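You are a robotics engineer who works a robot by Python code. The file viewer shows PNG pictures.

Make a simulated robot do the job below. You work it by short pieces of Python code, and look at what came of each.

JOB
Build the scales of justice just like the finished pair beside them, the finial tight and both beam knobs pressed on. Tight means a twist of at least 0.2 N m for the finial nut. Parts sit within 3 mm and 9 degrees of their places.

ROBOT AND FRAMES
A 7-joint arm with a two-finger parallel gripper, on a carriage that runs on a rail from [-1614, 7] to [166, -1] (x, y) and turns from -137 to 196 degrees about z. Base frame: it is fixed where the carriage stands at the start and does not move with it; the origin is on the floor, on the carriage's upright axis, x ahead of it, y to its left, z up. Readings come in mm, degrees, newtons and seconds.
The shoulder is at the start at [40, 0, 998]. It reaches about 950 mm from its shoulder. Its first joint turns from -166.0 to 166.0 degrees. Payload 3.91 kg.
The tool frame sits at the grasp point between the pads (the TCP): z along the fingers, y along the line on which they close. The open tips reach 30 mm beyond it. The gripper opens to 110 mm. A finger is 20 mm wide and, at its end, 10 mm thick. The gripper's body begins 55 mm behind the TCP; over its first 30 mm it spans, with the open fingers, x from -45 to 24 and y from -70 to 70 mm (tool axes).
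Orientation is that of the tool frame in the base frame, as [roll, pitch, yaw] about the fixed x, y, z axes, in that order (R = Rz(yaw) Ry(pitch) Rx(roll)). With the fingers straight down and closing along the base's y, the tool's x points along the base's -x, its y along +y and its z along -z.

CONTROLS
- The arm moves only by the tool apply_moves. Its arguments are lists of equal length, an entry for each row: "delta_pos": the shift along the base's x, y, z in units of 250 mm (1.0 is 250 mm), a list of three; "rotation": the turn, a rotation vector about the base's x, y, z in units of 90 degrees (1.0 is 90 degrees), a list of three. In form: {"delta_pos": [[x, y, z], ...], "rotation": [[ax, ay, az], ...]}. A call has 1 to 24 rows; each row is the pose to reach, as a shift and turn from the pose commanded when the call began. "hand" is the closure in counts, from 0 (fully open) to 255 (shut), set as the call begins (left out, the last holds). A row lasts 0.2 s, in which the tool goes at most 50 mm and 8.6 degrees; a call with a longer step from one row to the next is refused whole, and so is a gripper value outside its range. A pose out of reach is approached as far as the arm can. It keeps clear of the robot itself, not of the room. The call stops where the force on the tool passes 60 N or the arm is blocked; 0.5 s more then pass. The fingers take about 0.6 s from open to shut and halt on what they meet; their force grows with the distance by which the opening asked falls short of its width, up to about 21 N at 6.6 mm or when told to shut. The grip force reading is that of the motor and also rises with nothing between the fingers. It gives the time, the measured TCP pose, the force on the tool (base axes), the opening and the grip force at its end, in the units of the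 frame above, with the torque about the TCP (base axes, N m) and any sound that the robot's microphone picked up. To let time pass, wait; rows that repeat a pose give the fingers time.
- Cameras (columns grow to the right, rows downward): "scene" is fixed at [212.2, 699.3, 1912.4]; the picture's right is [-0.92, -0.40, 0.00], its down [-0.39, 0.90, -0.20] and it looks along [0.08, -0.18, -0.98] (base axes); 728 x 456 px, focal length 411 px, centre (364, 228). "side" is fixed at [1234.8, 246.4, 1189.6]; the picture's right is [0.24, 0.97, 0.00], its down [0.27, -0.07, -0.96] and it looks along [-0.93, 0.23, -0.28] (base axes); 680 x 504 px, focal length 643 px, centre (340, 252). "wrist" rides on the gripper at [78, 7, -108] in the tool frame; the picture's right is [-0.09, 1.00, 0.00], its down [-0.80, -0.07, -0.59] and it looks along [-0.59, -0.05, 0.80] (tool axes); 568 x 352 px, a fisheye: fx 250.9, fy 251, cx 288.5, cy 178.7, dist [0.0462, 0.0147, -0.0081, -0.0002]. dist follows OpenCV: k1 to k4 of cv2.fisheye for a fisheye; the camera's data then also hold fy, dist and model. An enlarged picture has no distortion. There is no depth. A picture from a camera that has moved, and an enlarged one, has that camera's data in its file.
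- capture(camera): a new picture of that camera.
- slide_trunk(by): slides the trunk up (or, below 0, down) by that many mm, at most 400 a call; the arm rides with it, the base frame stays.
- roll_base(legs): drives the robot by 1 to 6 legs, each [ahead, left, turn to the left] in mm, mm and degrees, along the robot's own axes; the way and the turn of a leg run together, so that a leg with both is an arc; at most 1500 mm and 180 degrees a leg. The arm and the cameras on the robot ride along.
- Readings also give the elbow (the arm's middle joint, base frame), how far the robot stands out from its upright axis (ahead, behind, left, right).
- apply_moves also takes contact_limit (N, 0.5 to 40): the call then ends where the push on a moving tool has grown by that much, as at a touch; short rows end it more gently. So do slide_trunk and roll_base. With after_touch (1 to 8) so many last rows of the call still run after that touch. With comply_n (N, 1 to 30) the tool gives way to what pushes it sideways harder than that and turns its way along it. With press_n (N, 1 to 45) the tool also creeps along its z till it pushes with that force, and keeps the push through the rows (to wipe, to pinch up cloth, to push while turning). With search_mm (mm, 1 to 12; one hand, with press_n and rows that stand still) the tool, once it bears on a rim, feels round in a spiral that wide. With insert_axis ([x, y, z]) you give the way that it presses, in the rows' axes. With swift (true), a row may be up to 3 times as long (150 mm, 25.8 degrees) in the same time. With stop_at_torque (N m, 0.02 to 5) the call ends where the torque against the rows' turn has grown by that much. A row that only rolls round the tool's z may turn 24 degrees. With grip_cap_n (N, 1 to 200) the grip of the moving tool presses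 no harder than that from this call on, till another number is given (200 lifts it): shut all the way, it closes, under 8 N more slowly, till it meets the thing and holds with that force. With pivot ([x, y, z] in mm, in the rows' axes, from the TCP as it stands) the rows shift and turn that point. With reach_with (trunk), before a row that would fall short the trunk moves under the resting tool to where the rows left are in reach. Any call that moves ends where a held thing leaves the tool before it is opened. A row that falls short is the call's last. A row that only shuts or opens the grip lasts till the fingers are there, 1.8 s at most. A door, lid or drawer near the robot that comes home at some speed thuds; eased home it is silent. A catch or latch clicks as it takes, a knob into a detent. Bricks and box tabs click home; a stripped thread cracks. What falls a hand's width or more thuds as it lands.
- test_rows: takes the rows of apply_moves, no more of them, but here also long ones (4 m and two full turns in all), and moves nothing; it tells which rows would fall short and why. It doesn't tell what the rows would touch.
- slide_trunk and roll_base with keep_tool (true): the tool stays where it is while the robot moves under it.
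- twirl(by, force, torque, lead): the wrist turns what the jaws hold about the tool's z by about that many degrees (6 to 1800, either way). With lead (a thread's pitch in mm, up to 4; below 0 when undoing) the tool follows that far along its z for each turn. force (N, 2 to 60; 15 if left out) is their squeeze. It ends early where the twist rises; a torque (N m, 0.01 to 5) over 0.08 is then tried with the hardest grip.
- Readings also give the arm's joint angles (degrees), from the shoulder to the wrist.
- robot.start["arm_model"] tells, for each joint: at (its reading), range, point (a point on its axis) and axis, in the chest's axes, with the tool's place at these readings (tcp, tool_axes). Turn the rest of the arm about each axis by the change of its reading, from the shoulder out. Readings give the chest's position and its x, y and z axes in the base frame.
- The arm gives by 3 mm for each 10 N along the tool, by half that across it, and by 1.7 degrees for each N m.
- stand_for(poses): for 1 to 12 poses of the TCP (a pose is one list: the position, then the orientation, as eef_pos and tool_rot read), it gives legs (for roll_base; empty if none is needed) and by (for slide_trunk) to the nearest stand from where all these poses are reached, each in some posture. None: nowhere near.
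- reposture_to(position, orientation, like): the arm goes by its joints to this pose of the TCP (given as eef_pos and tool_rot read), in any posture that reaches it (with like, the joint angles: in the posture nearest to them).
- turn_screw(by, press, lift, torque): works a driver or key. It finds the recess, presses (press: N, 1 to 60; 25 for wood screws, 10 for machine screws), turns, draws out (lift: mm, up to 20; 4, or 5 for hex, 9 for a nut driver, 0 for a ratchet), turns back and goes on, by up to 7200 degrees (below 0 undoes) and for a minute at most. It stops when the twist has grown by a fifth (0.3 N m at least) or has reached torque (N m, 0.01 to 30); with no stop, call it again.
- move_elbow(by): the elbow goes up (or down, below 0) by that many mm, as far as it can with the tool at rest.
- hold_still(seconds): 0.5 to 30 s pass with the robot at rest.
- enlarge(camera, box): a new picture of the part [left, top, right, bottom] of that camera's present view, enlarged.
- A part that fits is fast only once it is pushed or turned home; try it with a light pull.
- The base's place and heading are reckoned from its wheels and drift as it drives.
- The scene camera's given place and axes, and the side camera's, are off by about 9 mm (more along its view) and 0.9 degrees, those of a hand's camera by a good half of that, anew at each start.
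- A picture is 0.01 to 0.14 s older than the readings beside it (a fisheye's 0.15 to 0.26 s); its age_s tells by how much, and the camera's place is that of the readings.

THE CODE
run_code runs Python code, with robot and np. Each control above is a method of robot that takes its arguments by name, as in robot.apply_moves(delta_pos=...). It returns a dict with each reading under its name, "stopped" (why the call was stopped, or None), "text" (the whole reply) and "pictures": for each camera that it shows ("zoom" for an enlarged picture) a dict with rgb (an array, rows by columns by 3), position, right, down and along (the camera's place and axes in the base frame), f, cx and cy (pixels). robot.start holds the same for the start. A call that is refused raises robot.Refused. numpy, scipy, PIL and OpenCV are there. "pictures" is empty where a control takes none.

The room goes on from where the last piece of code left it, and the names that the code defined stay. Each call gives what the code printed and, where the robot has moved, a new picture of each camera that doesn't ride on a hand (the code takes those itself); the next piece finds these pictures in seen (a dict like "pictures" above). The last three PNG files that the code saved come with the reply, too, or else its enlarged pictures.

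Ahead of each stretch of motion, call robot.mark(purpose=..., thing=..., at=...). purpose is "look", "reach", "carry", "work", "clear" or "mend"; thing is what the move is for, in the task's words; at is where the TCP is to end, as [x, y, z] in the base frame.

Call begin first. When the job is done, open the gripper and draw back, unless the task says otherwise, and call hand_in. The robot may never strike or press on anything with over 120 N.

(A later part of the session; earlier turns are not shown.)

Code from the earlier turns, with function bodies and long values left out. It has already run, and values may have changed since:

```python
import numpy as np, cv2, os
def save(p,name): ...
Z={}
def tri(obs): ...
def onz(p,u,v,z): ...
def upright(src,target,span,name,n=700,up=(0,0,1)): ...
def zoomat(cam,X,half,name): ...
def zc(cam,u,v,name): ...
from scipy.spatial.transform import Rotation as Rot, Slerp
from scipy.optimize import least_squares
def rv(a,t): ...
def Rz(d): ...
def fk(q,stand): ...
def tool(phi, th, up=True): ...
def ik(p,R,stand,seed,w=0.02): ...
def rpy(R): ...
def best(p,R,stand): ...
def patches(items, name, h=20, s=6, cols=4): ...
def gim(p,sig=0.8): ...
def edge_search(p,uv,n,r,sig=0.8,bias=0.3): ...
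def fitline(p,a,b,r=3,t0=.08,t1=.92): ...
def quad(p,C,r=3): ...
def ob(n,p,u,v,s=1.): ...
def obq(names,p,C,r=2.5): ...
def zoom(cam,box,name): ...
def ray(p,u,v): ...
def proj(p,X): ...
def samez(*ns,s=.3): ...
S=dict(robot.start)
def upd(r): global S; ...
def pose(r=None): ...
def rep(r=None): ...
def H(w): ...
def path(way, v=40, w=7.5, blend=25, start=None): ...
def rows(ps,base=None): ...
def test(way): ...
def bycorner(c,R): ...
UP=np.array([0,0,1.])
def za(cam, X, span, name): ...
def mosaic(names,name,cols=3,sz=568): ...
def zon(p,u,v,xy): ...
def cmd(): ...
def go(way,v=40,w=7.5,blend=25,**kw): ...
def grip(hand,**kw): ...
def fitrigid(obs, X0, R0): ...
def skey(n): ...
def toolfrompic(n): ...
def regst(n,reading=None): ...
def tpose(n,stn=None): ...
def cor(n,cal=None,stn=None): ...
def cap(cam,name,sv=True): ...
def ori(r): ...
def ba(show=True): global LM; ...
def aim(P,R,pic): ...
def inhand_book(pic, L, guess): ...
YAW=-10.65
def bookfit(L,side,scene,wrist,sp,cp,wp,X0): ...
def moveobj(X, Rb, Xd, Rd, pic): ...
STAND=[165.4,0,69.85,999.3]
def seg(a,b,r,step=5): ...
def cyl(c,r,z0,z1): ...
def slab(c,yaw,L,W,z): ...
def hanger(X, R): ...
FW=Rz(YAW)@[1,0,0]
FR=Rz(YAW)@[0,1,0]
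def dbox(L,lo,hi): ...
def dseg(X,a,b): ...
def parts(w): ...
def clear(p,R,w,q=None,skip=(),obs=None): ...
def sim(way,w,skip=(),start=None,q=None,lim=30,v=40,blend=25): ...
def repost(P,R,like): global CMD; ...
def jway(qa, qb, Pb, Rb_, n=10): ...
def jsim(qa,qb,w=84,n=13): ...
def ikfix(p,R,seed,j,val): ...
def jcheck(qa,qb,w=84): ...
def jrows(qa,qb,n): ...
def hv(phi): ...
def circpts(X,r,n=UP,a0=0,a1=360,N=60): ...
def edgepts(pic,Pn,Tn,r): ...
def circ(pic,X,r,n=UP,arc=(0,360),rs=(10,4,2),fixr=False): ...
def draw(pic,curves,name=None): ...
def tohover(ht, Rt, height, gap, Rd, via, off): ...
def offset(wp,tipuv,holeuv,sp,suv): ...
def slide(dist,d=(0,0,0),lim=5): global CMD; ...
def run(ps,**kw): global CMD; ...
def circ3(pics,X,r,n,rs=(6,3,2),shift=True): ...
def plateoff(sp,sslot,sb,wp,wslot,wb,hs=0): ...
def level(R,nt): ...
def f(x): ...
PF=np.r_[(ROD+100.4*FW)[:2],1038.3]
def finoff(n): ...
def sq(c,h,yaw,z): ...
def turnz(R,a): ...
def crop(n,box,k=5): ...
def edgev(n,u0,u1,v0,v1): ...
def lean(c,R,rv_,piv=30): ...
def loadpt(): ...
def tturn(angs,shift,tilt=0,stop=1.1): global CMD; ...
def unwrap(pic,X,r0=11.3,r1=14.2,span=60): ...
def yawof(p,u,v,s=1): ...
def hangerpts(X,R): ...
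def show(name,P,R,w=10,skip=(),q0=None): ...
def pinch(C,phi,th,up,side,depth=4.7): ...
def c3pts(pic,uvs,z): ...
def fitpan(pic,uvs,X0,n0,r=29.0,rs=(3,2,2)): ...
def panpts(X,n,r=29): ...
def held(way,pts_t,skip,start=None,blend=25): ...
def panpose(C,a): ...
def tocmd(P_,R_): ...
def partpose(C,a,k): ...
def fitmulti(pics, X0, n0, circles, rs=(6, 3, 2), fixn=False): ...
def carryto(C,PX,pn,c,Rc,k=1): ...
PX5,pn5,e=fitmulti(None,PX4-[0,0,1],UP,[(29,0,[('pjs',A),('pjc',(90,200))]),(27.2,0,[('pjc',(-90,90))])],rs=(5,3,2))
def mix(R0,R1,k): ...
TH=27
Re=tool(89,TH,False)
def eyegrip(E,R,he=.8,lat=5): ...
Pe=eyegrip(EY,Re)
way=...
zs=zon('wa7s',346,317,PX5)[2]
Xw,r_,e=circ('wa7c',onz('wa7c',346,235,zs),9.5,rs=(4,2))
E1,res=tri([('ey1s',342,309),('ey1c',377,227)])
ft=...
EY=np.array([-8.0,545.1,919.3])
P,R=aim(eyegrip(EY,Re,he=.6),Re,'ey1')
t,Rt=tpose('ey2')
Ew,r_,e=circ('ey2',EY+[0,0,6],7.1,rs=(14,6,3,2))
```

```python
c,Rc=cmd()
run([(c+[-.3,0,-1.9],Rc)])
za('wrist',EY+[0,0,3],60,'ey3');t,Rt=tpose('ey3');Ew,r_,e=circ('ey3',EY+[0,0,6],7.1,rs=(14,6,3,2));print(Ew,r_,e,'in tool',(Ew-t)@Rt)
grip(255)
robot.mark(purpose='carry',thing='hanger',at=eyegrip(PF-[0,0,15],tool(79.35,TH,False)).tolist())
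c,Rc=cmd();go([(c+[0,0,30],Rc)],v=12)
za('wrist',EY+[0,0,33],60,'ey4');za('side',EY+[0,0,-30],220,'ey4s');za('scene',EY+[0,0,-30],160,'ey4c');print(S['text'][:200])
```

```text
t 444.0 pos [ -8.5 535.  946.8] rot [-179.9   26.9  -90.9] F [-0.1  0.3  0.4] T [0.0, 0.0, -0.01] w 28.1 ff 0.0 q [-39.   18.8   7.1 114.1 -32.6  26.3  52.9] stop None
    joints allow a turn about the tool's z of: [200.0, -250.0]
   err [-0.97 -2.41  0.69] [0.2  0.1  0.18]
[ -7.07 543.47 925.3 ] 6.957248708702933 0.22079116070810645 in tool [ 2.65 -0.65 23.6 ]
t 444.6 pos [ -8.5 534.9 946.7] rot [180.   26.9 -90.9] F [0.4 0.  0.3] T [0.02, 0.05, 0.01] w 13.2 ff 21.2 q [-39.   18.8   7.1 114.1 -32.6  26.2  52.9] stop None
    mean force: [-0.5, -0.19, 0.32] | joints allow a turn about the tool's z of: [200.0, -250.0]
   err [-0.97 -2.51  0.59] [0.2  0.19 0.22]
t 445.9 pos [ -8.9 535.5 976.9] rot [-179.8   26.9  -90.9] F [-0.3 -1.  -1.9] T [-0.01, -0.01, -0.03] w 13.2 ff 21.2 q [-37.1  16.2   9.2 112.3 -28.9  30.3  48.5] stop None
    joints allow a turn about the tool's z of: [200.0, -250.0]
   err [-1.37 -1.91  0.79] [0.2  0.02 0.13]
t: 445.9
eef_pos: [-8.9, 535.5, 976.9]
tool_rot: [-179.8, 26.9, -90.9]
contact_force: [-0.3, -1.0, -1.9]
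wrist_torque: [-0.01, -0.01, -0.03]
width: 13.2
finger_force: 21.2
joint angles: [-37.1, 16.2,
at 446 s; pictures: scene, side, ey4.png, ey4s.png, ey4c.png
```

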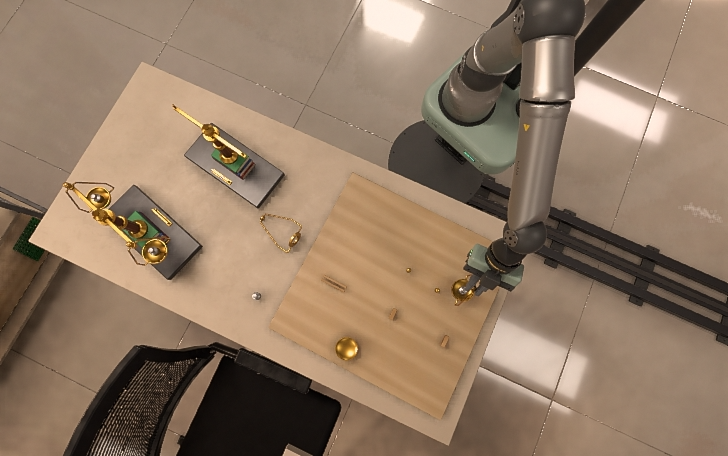

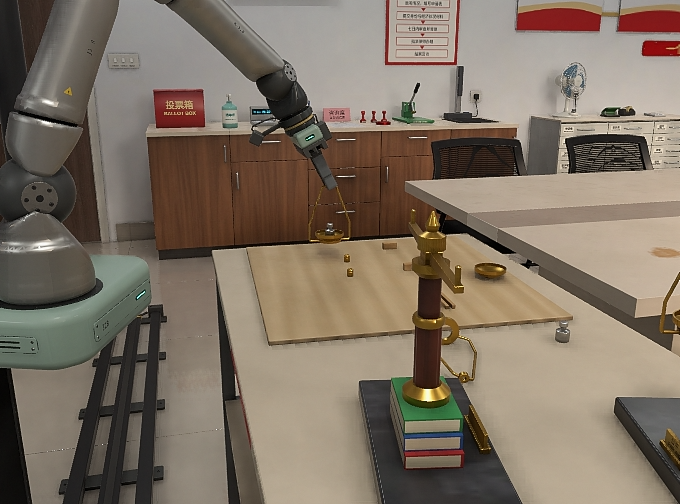

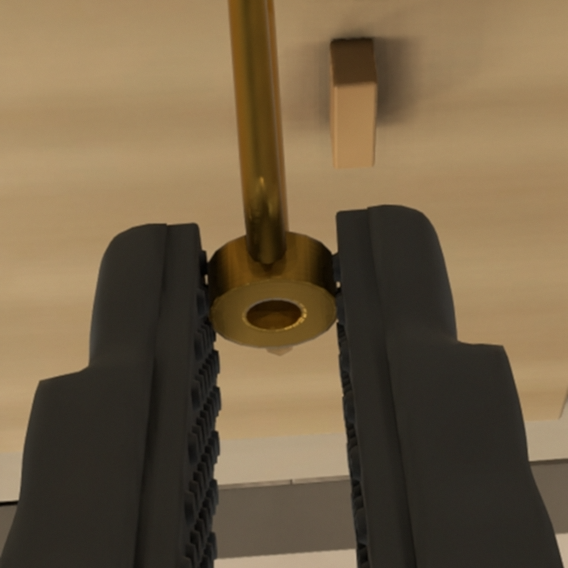

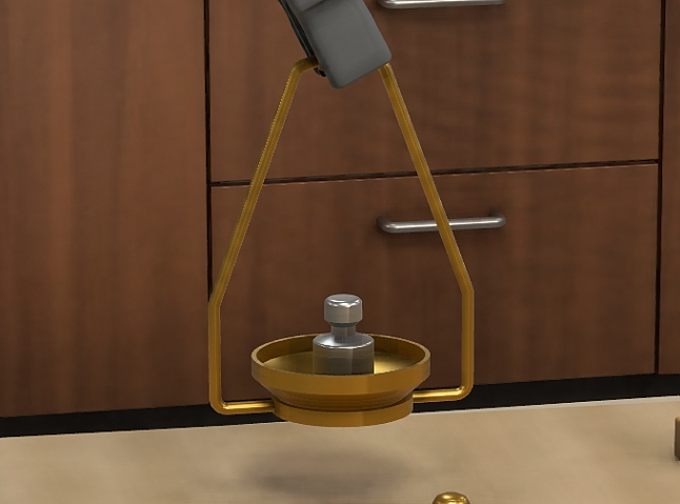

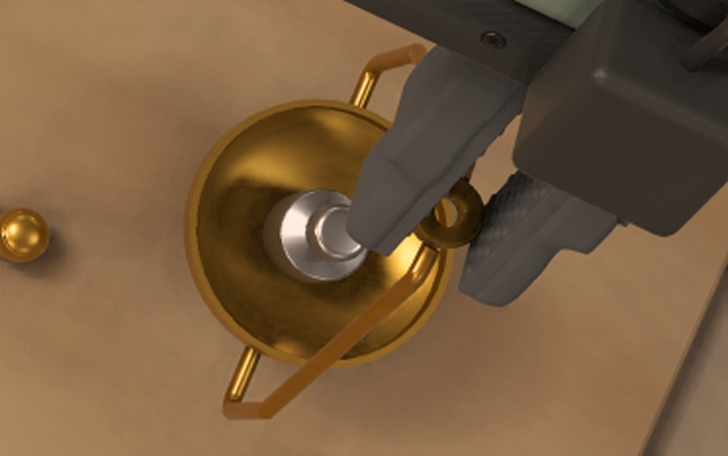

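```python
t,Rt=tpose('ey4');Ew,r_,e=circ('ey4',t+Rt@[2.65,0,23.6],7.0,rs=(10,5,2));et=(Ew-t)@Rt;print(et,r_,e)
PF=np.array([796.7,455.0,1037.8]);PN=np.array([599.6,492.2,1037.8])
c,Rc=cmd();off=t-c;Roff=Rt@Rc.T
eb=et+np.array([0,0,-6])@Rt
HP=np.vstack([hangerpts(np.array([0,0,-112.2]),Rz(-1)),panpts(np.array([0,0,-94.]),UP)]);HP[:,:3]=HP[:,:3]@Rt+eb
def eyepose(E,phi):
    R=Rz(phi-89)@Rt;return tocmd(np.array(E)-R@eb,R)
phiF=YAW+90
way=[eyepose([0,540,1000],89),eyepose([120,500,1045],88),eyepose([560,385,1055],83),eyepose(PF+8*FW-95*FR+[0,0,14],phiF),eyepose(PF+42*FW-40*FR+[0,0,10],phiF),eyepose(PF+30*FW+[0,0,9],phiF)]
sk=('h1','pan2','w1')
q=sim(way,13,lim=40,skip=sk,v=44,blend=30);held(way,HP,sk,blend=30);test(way)
q=sim([eyepose(PF+[0,0,8],phiF),eyepose(PF-[0,0,12],phiF)],13,skip=sk,start=way[-1],q=q)
```

```text
[ 1.35  0.03 24.26] 6.991767240545533 0.3120119295946086
24 rows; ik err 2.1 margin 10 jump 19 q [ 40.15  64.71 -29.73  12.02  49.33  88.36 -53.11] {'beam': (11.3, 'tip+', 23)}
held part {'beam': (21.6, 25)}
would fall short: row 6 (row 6: the arm is stretched; short by 19.0 mm and 0.0 degrees; the last pose is in reach with the trunk moved by 50.0 mm; with reach_with the robot looks for a place from which the rows are in reach)
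3 rows; ik err 0.1 margin 23 jump 15 q [ 30.69  52.57 -30.86  42.27  47.6   76.46 -63.25] {'beam': (-1.8, 'tip+', 2)}
at 446 s; pictures: scene, side
```

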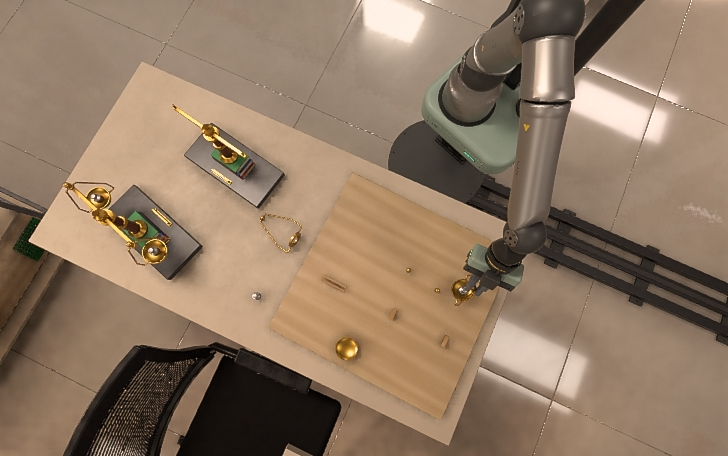

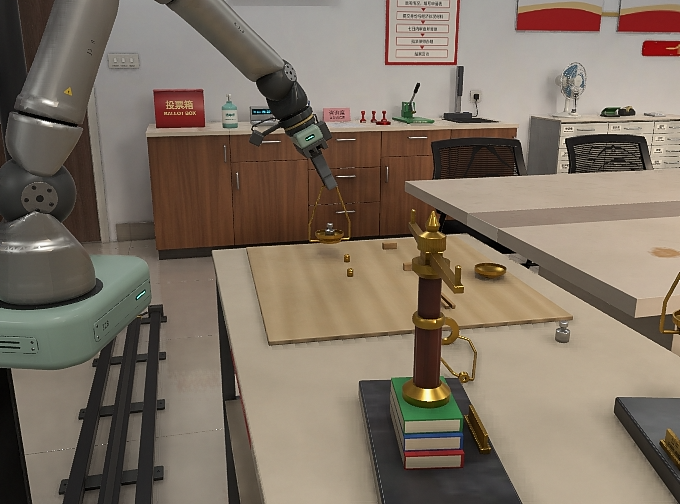

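```python
ST0=list(STAND);print(STAND,S['chest position'])
STAND=np.array(ST0,float);STAND[3]+=100
c,Rc=cmd();st=(c+[0,0,100],Rc)
way=[eyepose([120,505,1052],88),eyepose([560,385,1055],83),eyepose(PF+0*FW-95*FR+[0,0,13],phiF),eyepose(PF+27*FW-42*FR+[0,0,10],phiF),eyepose(PF+21*FW+[0,0,9],phiF)]
q=sim(way,13,lim=40,skip=sk,v=44,blend=25,start=st);held(way,HP,sk,start=st)
q=sim([eyepose(PF+[0,0,8],phiF),eyepose(PF-[0,0,12],phiF)],13,skip=sk,start=way[-1],q=q)
# other jobs with the trunk raised
show('knob pick',np.array([136,549,840.]),tool(79,25,False),20,('k1',));show('knob far',PF+[0,0,25]-tool(79,25,False)[:,2]*12,tool(79,25,False),12);show('knob far 35',PF+[0,0,25]-tool(35,20,False)[:,2]*12,tool(35,20,False),12)
show('ring pick',np.array([449,602,850.]),tool(350,0),20,('h2',));show('pan1',*pinch([204,801,825.4],79,45,False,1),12,('pan1',));show('w2',np.array([460,775,846.]),tool(10,50),20,('w2',))
STAND=np.array(ST0,float)
```

```text
[165.4, 0, 69.85, 999.3] [164.5, -0.3, 997.7]
23 rows; ik err 0.1 margin 16 jump 14 q [ 36.51  55.78 -16.39  45.6   38.    66.77 -64.84] {'beam': (3.9, 'tip+', 22)}
held part {'beam': (13.5, 24)}
3 rows; ik err 0.0 margin 47 jump 5 q [ 34.49  52.59 -15.83  55.14  38.57  60.93 -67.44] {'beam': (-1.8, 'tip+', 2)}
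knob pick [-38.  43. -12. 120.  12.  -5.   9.] {}
knob far [ 41.  52.  -1.  50.  23.  63. -58.] {'beam': (5, 'tip-')}
knob far 35 [36. 49.  0. 55.  0. 56. -1.] {'beam': (5, 'tip-')}
ring pick [   7.   57.    2.   77.   -3.   46. -104.] {}
pan1 [-34.  63. -17.  78.  13.  -3.  10.] {}
w2 [-11.  84.  -3.  33. -54.  58. -81.] {}
at 446 s; pictures: none, as the robot has not moved
```

```python
c,Rc=cmd();z0=S['chest position'][2]
upd(robot.slide_trunk(by=100));rep();print(S['chest position'],S['trunk travel left (down, up)'])
STAND=np.array(ST0,float);STAND[3]+=100
CMD=(c+[0,0,100],Rc);print(pose()[0]-CMD[0],fk(np.array(S['joint angles']),STAND)[0]-pose()[0])
way=[eyepose([120,505,1052],88),eyepose([560,385,1055],83),eyepose(PF+0*FW-95*FR+[0,0,14],phiF),eyepose(PF+30*FW-42*FR+[0,0,12],phiF),eyepose(PF+26*FW+[0,0,11],phiF)]
test(way)
```

```text
t 447.6 pos [  -7.2  535.5 1075.3] rot [-179.8   26.9  -90.9] F [-0.7  0.8 -2.1] T [-0.01, -0.03, 0.03] w 13.2 ff 21.5 q [-36.9  16.3   9.3 112.3 -29.1  30.2  48.7] stop None
[164.6, -0.9, 1097.9] [-544.0, 46.0]
[ 0.33 -1.91 -0.81] [0.95 1.23 1.69]
every row is in reach
at 448 s; pictures: scene, side
```

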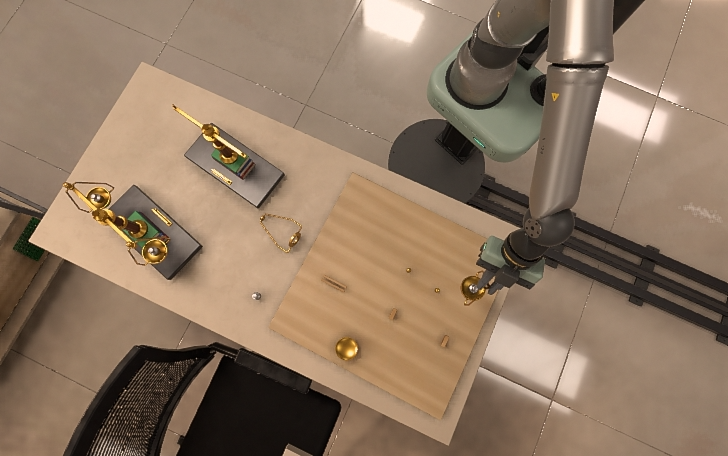

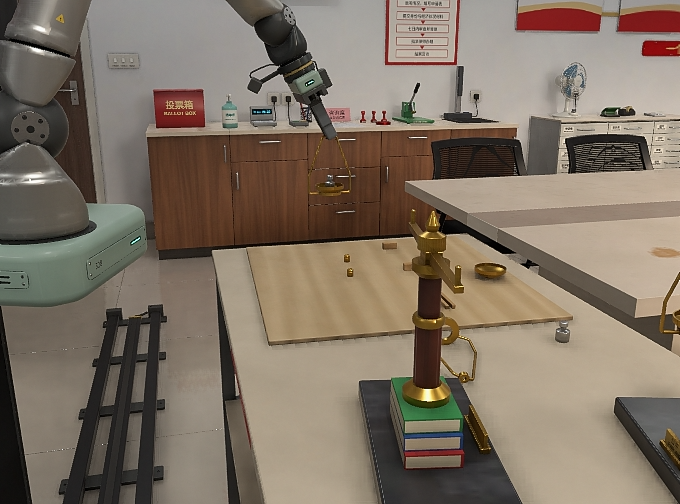

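```python
def gentle(way,v=46,ra=3.5,blend=40):
    fine=path(way,v=2,w=.4,blend=blend,start=cmd());P=np.array([cmd()[0]]+[p for p,R in fine]);s=np.r_[0,np.cumsum(np.linalg.norm(np.diff(P,axis=0),axis=1))]
    n=int(np.ceil(s[-1]/v+ra));tt=np.linspace(0,n,2001);vel=np.clip(np.minimum(tt,n-tt)/ra,0,1);ss=np.cumsum(vel);ss=ss/ss[-1]*s[-1]
    out=[]
    for x in np.interp(np.arange(1,n+1),tt,ss):
        i=min(max(np.searchsorted(s,x),1),len(fine));out.append((np.array([np.interp(x,s,P[:,k]) for k in range(3)]),fine[i-1][1]))
    out[-1]=(np.array(way[-1][0],float),way[-1][1]);return out
w1_=[eyepose([120,505,1052],88),eyepose([560,385,1055],83),eyepose(PF-30*FW-88*FR+[0,0,14],phiF),eyepose(PF+26*FW-62*FR+[0,0,12],phiF)]
ps=gentle(w1_,v=44,ra=3.5);print(len(ps),np.round([np.linalg.norm(a[0]-b[0]) for a,b in zip(ps[1:],ps[:-1])]))
if len(ps)<=24:
    run(ps)
    Ee=pose()[0]+pose()[1]@eb
    za('side',Ee+[0,15,-45],230,'ey5s');za('wrist',(Ee+PF)/2,110,'ey5');za('side',Ee+[0,30,-5],110,'ey5t')
```

```text
23 [19. 31. 42. 43. 43. 43. 43. 43. 43. 43. 43. 43. 43. 43. 43. 43. 43. 43. 41. 31. 18.  6.]
t 452.7 pos [ 808.8  378.  1077.1] rot [-179.4   26.9 -100.6] F [ 0.2  0.3 -2.6] T [-0.03, -0.02, -0.02] w 13.2 ff 21.2 q [ 40.   47.8 -15.3  59.9  38.5  62.9 -73.3] stop None
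    joints allow a turn about the tool's z of: [250.0, -130.0]
   err [ 0.32 -3.85  0.41] [ 0.12 -0.34 -0.1 ]
at 453 s; pictures: scene, side, ey5s.png, ey5.png, ey5t.png
```

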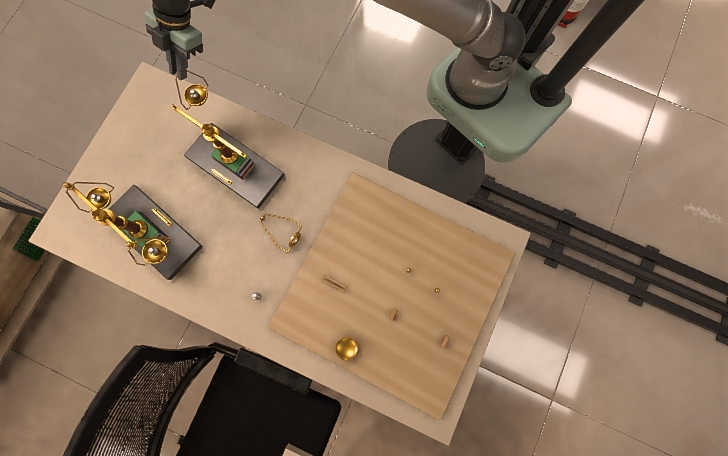

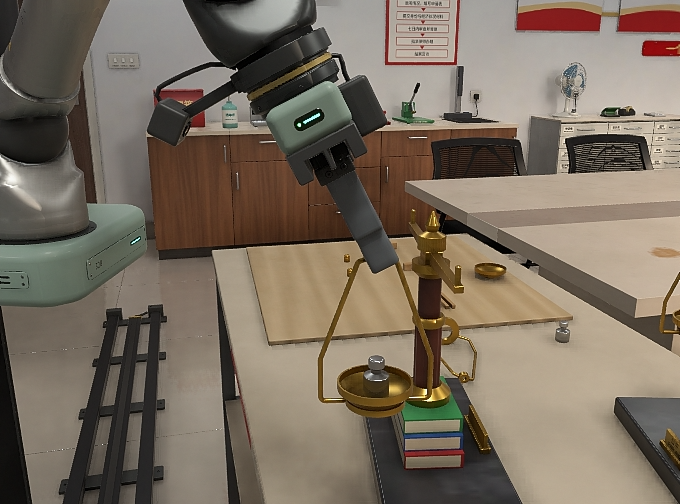

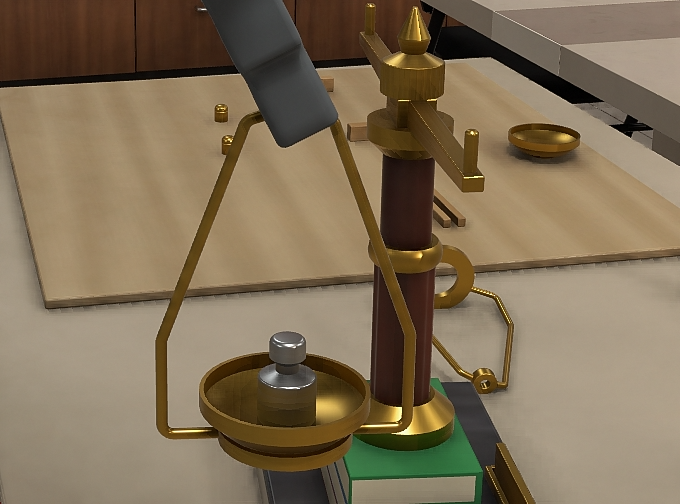

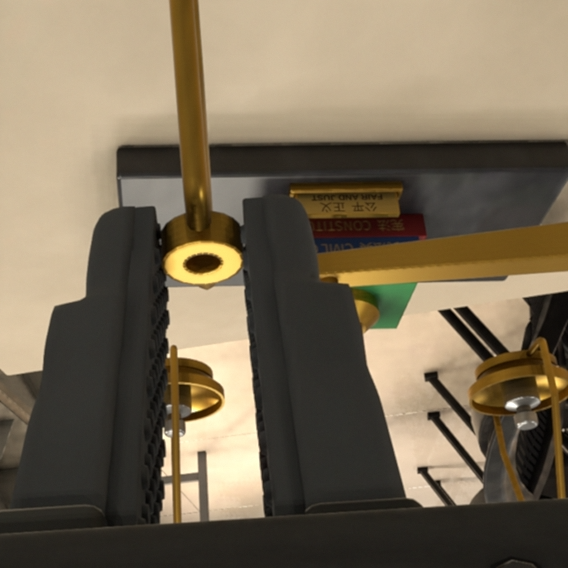

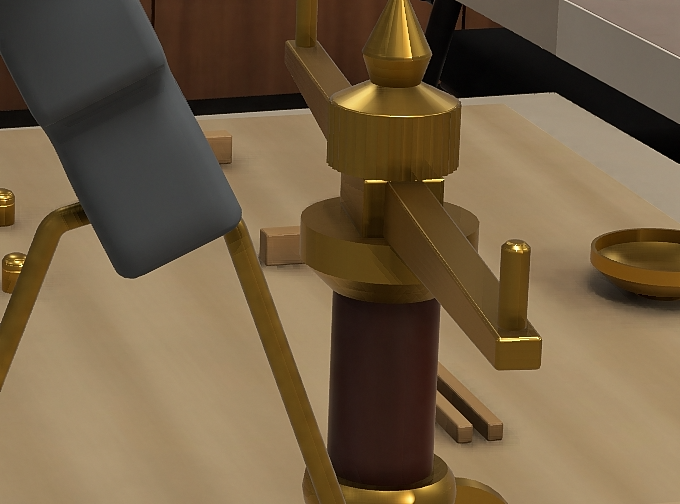

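```python
from scipy.ndimage import map_coordinates,gaussian_filter
HK=np.array([[0,13.8,1.3],[0,42,-75.7],[0,42,-109.2],[0,23,-109.4]])   # from the eye's bottom centre
def hsegs():
    o=[]
    for s in(1,-1):
        K=HK*[1,s,1]
        for (a,b),(t0,t1,n) in zip(zip(K[:-1],K[1:]),((.12,.93,22),(.12,.85,9),(.2,.55,3))):
            for t_ in np.linspace(t0,t1,n): o.append(np.r_[a+(b-a)*t_,(b-a)/np.linalg.norm(b-a)])
    return np.array(o)
HS=hsegs()
def fithanger(pics,E,R,ks=(4,2,1),rw=1.72,prior=.02):
    E0=np.array(E,float);R0=R;x=np.zeros(6)
    def unp(x): return E0+x[:3],Rot.from_rotvec(np.radians(x[3:])).as_matrix()@R0
    for k in ks:
        E,R=unp(x);obs=[]
        for p in pics:
            im=gaussian_filter(Z[p]['rgb'].astype(float),(1,1,0));Pw=E+HS[:,:3]@R.T;uv=proj(p,Pw);d=proj(p,Pw+.1*HS[:,3:]@R.T)-uv;d/=np.linalg.norm(d,axis=1)[:,None];nn=np.c_[-d[:,1],d[:,0]]
            o=cor(p)['position'];v=Pw-o;side=np.cross(v,HS[:,3:]@R.T);side/=np.linalg.norm(side,axis=1)[:,None];sc=np.abs(((proj(p,Pw+side)-uv)*nn).sum(1))
            for i in range(len(uv)):
                if not(8<uv[i,0]<im.shape[1]-8 and 8<uv[i,1]<im.shape[0]-8):continue
                s_=np.arange(-(k+rw+1)*sc[i],(k+rw+1)*sc[i],.25);q_=uv[i]+s_[:,None]*nn[i]
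                pr=np.stack([map_coordinates(im[...,c_],[q_[:,1],q_[:,0]],order=1,mode='nearest') for c_ in range(3)],1);g=np.linalg.norm(np.gradient(pr,axis=0),axis=1)*4
                of=np.arange(-k*sc[i],k*sc[i],.25);score=np.sqrt(np.interp(of-rw*sc[i],s_,g)*np.interp(of+rw*sc[i],s_,g))
                if score.max()>5: obs.append((p,i,uv[i]+of[score.argmax()]*nn[i],nn[i],sc[i]))
        def f(x):
            E,R=unp(x);Pw=E+HS[:,:3]@R.T;U={p:proj(p,Pw) for p in pics}
            return np.r_[[(U[p][i]-e)@n_/s for p,i,e,n_,s in obs],x*prior]
        s=least_squares(f,x,loss='cauchy',f_scale=.15 if k<3 else .5);x=s.x
    E,R=unp(x);print('hanger fit n',len(obs),'med',round(np.median(np.abs(s.fun)),2),'eye',E,'axis tilt',np.degrees(R[:2,2]),'yaw',round(np.degrees(np.arctan2(R[1,0],R[0,0])),2));return E,R
def drawh(p,E,R,name): draw(p,[E+HS[:,:3]@R.T,circpts(E+6*R[:,2],7.1,R[:,2])[0],circpts(E-107.2*R[:,2],23,R[:,2])[0]],name)
za('scene',Ee+[0,0,-50],200,'ey5c')
t,Rt5=tpose('ey5');E,Rh=fithanger(['ey5s','ey5c'],t+Rt5@eb,Rz(YAW));print('kin',t+Rt5@eb)
drawh('ey5s',E,Rh,'d1');drawh('ey5c',E,Rh,'d2')
```

```text
hanger fit n 136 med 0.07 eye [ 811.4   383.86 1051.2 ] axis tilt [-1.24  0.4 ] yaw -12.57
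kin [ 810.63  387.44 1049.34]
at 453 s; pictures: ey5c.png, d1.png, d2.png
```

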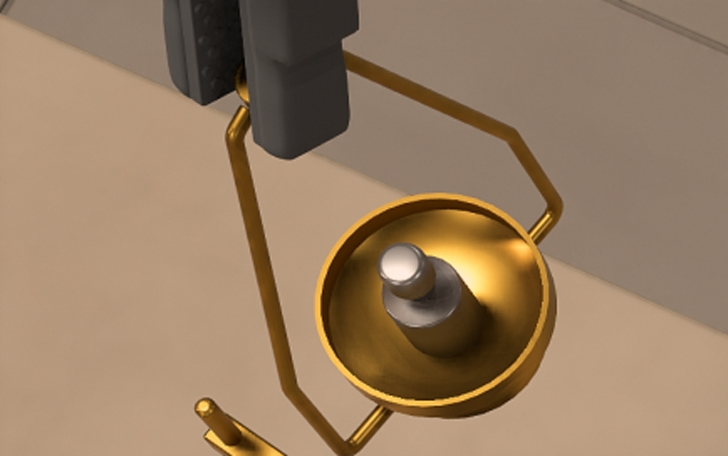

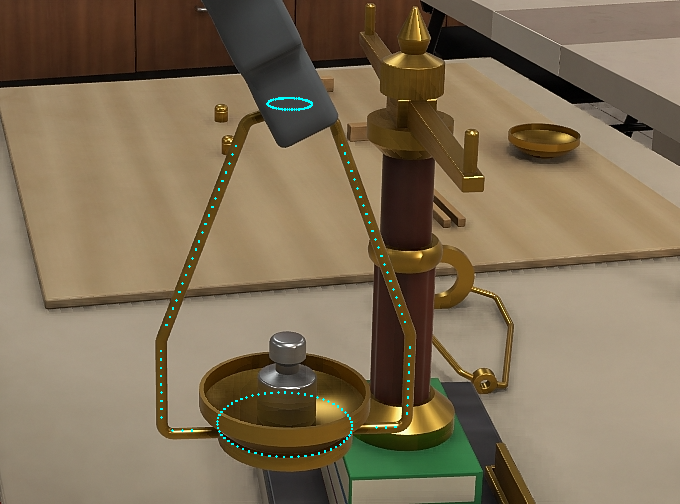

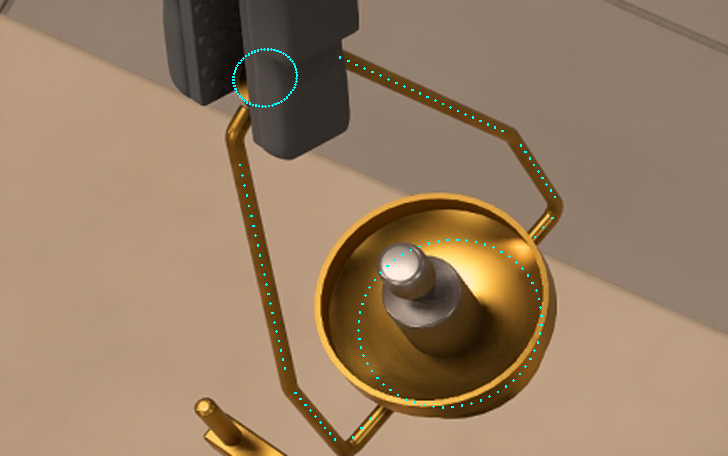

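```python
PFm,res=tri([('ey5c',203,405),('ey5t',515,243)]);print(PFm,res)
def movepart(E,Rh,Et,Rt_,k=1):
    # commanded pose that takes a held part from (E,Rh) to (Et,Rt_)
    c,Rc=cmd();Q=Rot.from_rotvec(k*Rot.from_matrix(Rt_@Rh.T).as_rotvec()).as_matrix();return np.array(Et)+Q@(c-E),Q@Rc
Rt0=Rz(YAW);PT_=np.array([PFm[0],PFm[1],1037.9])
way=[movepart(E,Rh,PT_+25*FW-25*FR+[0,0,11],Rt0,.6),movepart(E,Rh,PT_+21*FW+[0,0,10],Rt0),movepart(E,Rh,PT_+[0,0,8],Rt0)]
sim(way,13,skip=sk,blend=8);test(way)
ps=gentle(way,v=14,ra=2,blend=10);print(len(ps));run(ps)
za('side',PT_+[0,0,-45],220,'ey6s');za('scene',PT_+[0,0,-45],200,'ey6c');za('side',PT_+[0,0,2],70,'ey6t');za('wrist',PT_+[0,0,3],50,'ey6')
E,Rh=fithanger(['ey6s','ey6c'],PT_+[0,0,8],Rt0);print('eye - pin',E-PFm)
drawh('ey6t',E,Rh,'d1')
```

```text
[ 796.84  454.84 1038.07] [np.float64(0.15226498913722197), np.float64(0.15226498913710007)]
4 rows; ik err 0.0 margin 44 jump 8 q [ 35.47  53.59 -14.97  50.02  37.86  65.88 -66.38] {'beam': (1.2, 'tip+', 2)}
every row is in reach
9
t 454.8 pos [ 795.1  449.7 1073.2] rot [178.9  27.1 -99.4] F [ 0.4  0.1 -1.8] T [-0.02, 0.01, -0.03] w 13.2 ff 20.7 q [ 35.   53.3 -16.5  50.5  39.4  66.1 -67.2] stop None
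    joints allow a turn about the tool's z of: [240.0, -110.0]
   err [ 0.55 -2.88  1.77] [ 0.21 -0.12 -0.05]
hanger fit n 133 med 0.1 eye [ 797.13  456.57 1045.7 ] axis tilt [ 0.5  -0.14] yaw -11.01
eye - pin [0.28 1.73 7.63]
at 455 s; pictures: scene, side, ey6t.png, ey6.png, d1.png
```

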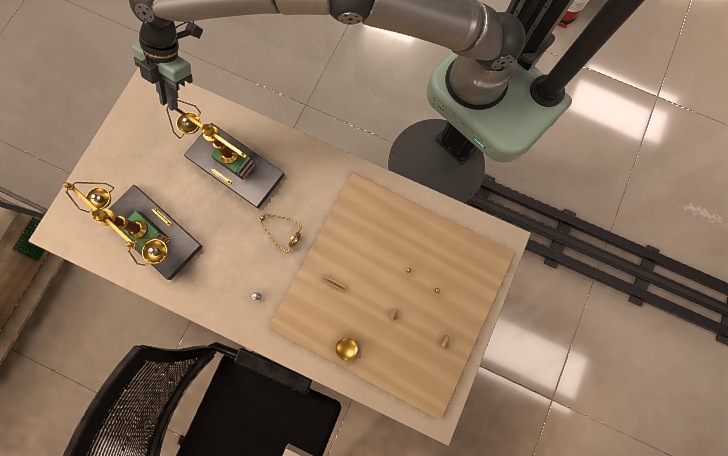

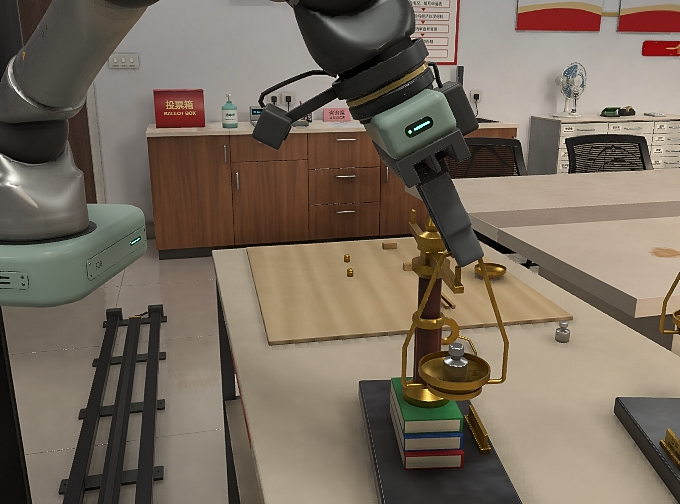

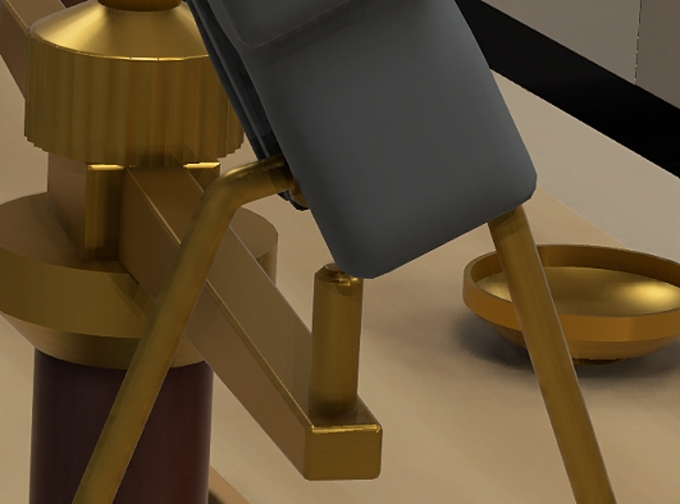

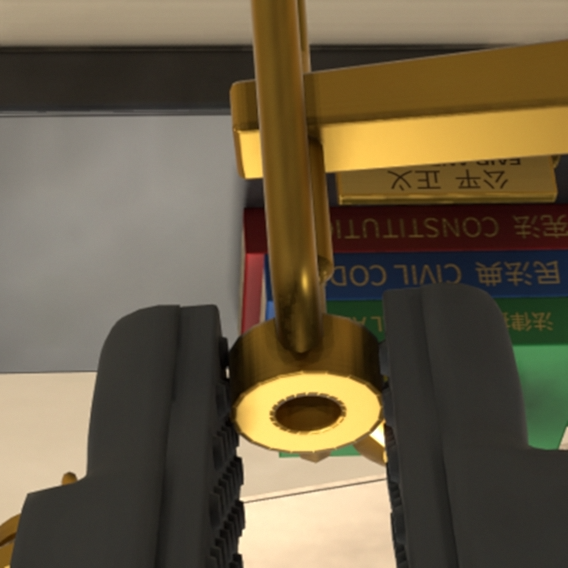

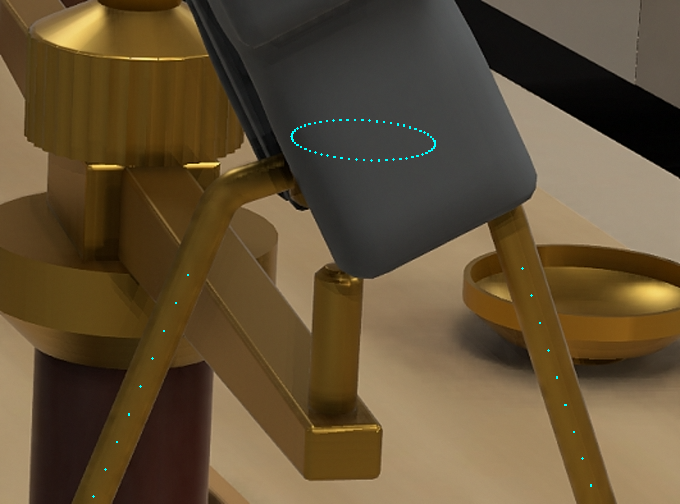

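```python
def onplane(p,u,v,X,n):
    o,d=ray(p,u,v);return o+d*((np.array(X)-o)@n)/(d@n)
ew=onplane('ey6',308,412,E,FR);pe=onplane('ey6',327,200,PFm,FR);print('eye top',ew-PFm,'pin edge',pe-PFm,'eye-pin along FW',(ew-pe)@FW-2.55,'fit says',(E-PFm)@FW,(E-PFm)@FR)
d=-(E-PFm)*[1,1,0]*.65
c,Rc=cmd();P=c+d+[0,0,-5.3]
run([(c+d*.8+[0,0,-2.5],Rc),(P,Rc)])
za('side',PT_+[0,0,-45],220,'ey7s');za('scene',PT_+[0,0,-45],200,'ey7c');za('side',PT_+[0,0,2],70,'ey7t');za('wrist',PT_+[0,0,3],50,'ey7')
E,Rh=fithanger(['ey7s','ey7c','ey7t'],PT_+[0,0,2.5],Rh);print('eye - pin',E-PFm)
```

```text
eye top [-1.    1.97 14.57] pin edge [-4.53  0.85 -7.2 ] eye-pin along FW 0.7124708959202786 fit says -0.041486353640529966 1.7505946460375712
t 455.4 pos [ 794.6  449.4 1067.6] rot [178.8  27.1 -99.4] F [ 0.5 -0.1 -2.5] T [-0.03, -0.02, 0.01] w 13.2 ff 21.3 q [ 34.9  53.4 -16.4  51.3  39.5  65.4 -67.6] stop None
    joints allow a turn about the tool's z of: [240.0, -110.0]
   err [ 0.23 -2.05  1.47] [ 0.23 -0.03 -0.01]
hanger fit n 139 med 0.07 eye [ 796.18  456.48 1040.69] axis tilt [ 0.49 -0.12] yaw -10.29
eye - pin [-0.66  1.64  2.62]
at 456 s; pictures: scene, side, ey7c.png, ey7t.png, ey7.png
```

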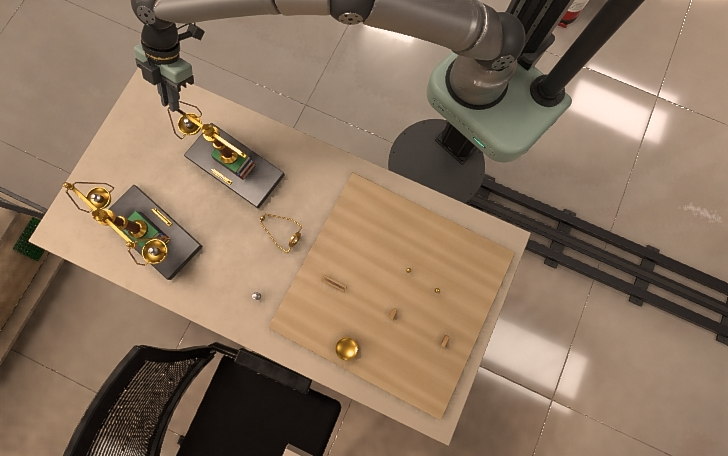

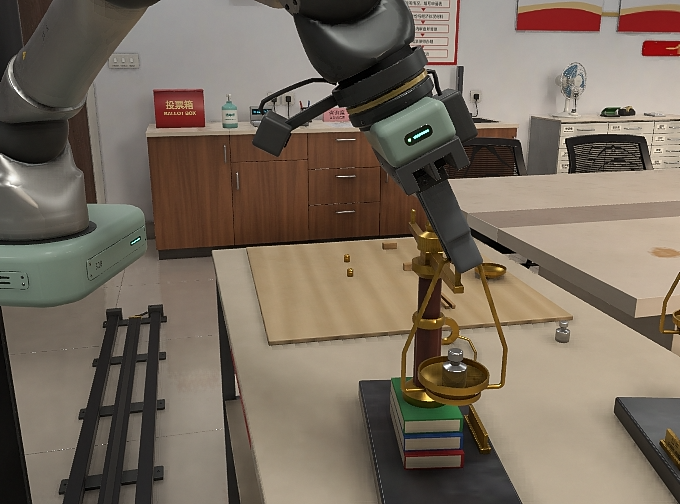

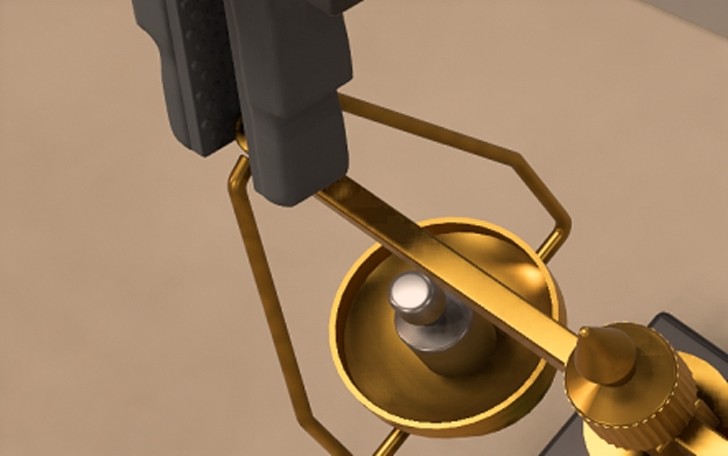

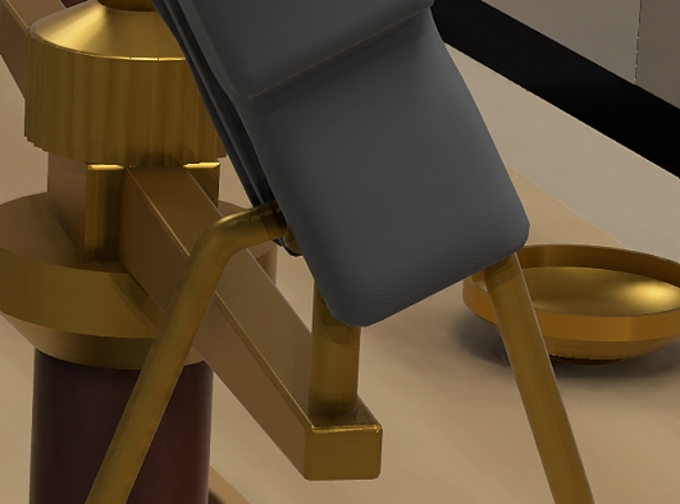

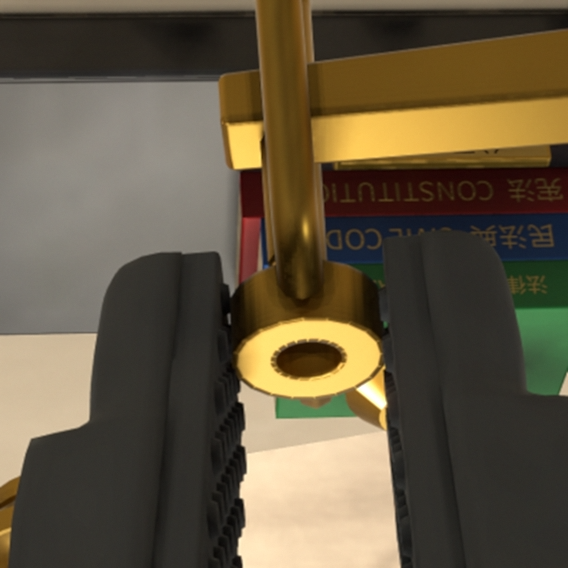

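```python
c,Rc=cmd();d=-1.25*FR+.45*FW
run([(c+d+[0,0,-1.2],Rc)])
za('side',PT_+[0,0,-45],220,'ey8s');za('scene',PT_+[0,0,-45],200,'ey8c');za('side',PT_+[0,0,2],70,'ey8t');za('wrist',PT_+[0,0,3],50,'ey8')
E,Rh=fithanger(['ey8s','ey8c','ey8t'],E+d+[0,0,-1.2],Rh);print('eye - pin',(E-PFm)@np.stack([FW,FR,UP],1))
if np.linalg.norm((E-PFm)[:2])<.9:
    c,Rc=cmd();d=-(E-PFm)*[.4,.4,0]
    run([(c+d+[0,0,-k],Rc) for k in (1.5,3,5,7,9.5,12,14,15.5,17)],contact_limit=4)
    za('side',PT_+[0,0,-45],220,'ey9s');za('scene',PT_+[0,0,-45],200,'ey9c');za('side',PT_+[0,0,-5],70,'ey9t');za('wrist',PT_+[0,0,-8],50,'ey9')
```

```text
t 456.1 pos [ 792.8  447.9 1067.6] rot [178.9  27.1 -99.4] F [-1.   0.4 -1.8] T [0.0, -0.02, -0.02] w 13.2 ff 21.2 q [ 35.   53.2 -16.3  51.8  39.5  65.2 -67.8] stop None
    joints allow a turn about the tool's z of: [250.0, -110.0]
   err [-1.78 -2.24  2.67] [ 0.21 -0.12 -0.05]
hanger fit n 143 med 0.08 eye [ 795.79  455.39 1039.8 ] axis tilt [ 0.49 -0.12] yaw -10.36
eye - pin [-1.14  0.35  1.73]
at 456 s; pictures: scene, side, ey8c.png, ey8t.png, ey8.png
```

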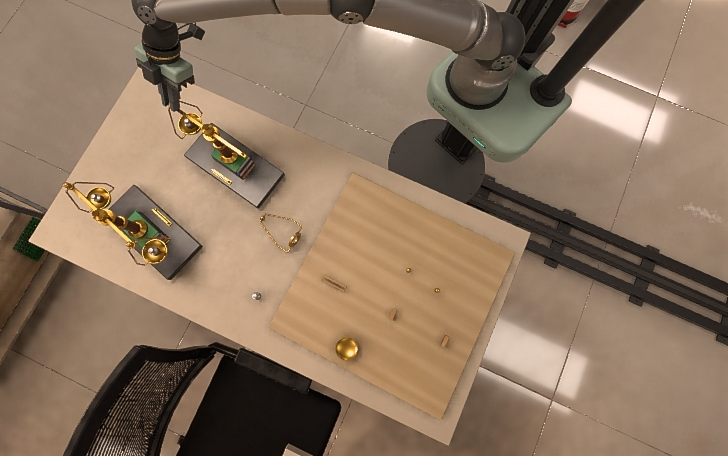

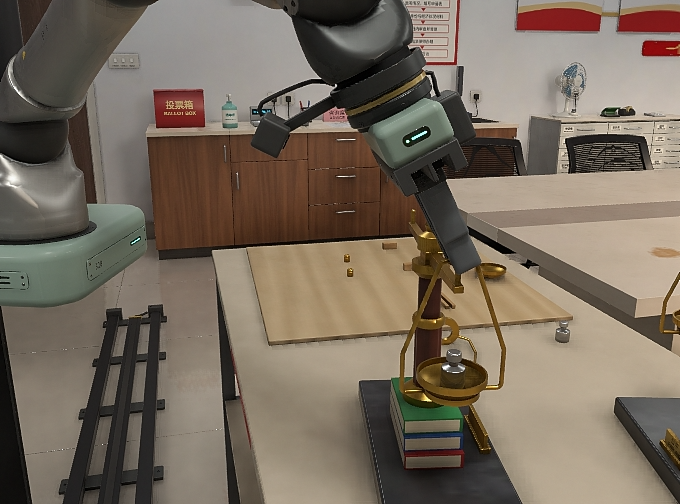

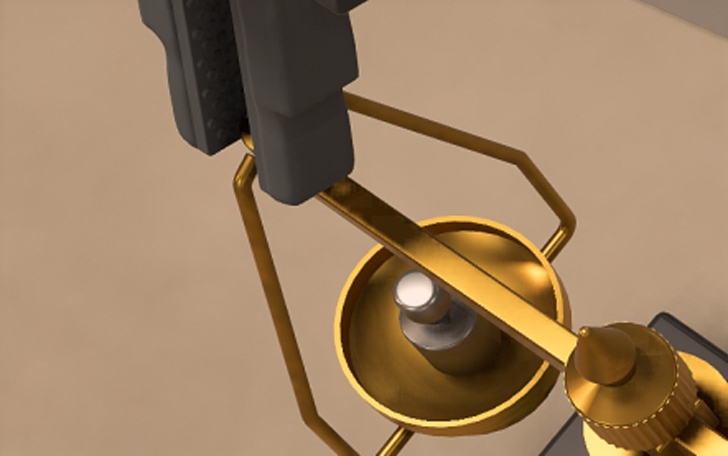

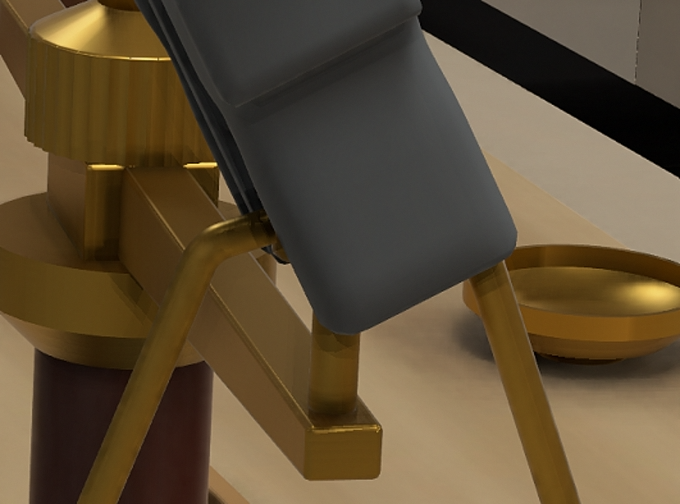

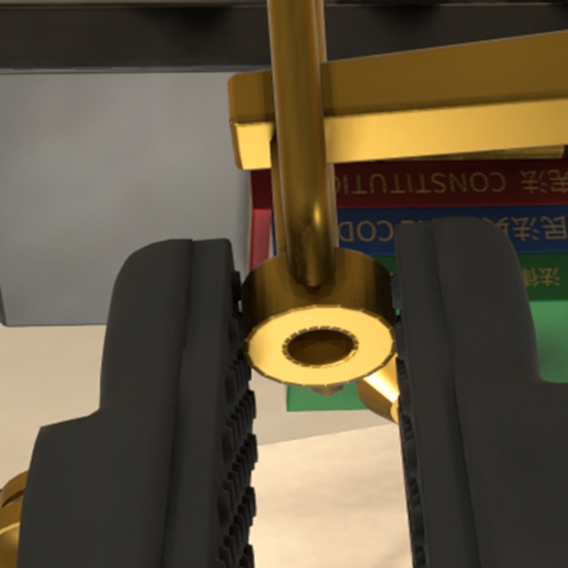

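```python
ew=onplane('ey8',320,347,E,FR);pe=onplane('ey8',272,200,PFm,FR);ofw=(ew-pe)@FW+2.55;print('wrist along FW',ofw)
ofw=(ofw-1.14)/2
c,Rc=cmd();d=-ofw*1.1*FW-.1*FR
run([(c+d+[0,0,-k],Rc) for k in (.3,1.5,3,5,7,9.5,12,14,15.5,17)],contact_limit=4)
za('side',PT_+[0,0,-45],220,'ey9s');za('scene',PT_+[0,0,-45],200,'ey9c');za('side',PT_+[0,0,-5],70,'ey9t');za('wrist',PT_+[0,0,-8],50,'ey9')
```

```text
wrist along FW -0.8306482805627455
t 458.6 pos [ 795.4  449.5 1053.3] rot [178.7  27.  -99.4] F [-3.   0.4  0. ] T [-0.03, 0.06, 0.03] w 13.2 ff 20.9 q [ 35.2  54.1 -15.9  52.   39.6  64.3 -68.4] stop stopped in row 10: the force on the tool changed by as much as was asked; the commanded pose now lies on the row's line, as far along as the tool got
    joints allow a turn about the tool's z of: [250.0, -110.0] | stopped in row 10: the force on the tool changed by as much as was asked; the commanded pose now lies on the row's line, as far along as the tool got
at 459 s; pictures: scene, side, ey9c.png, ey9t.png, ey9.png
```

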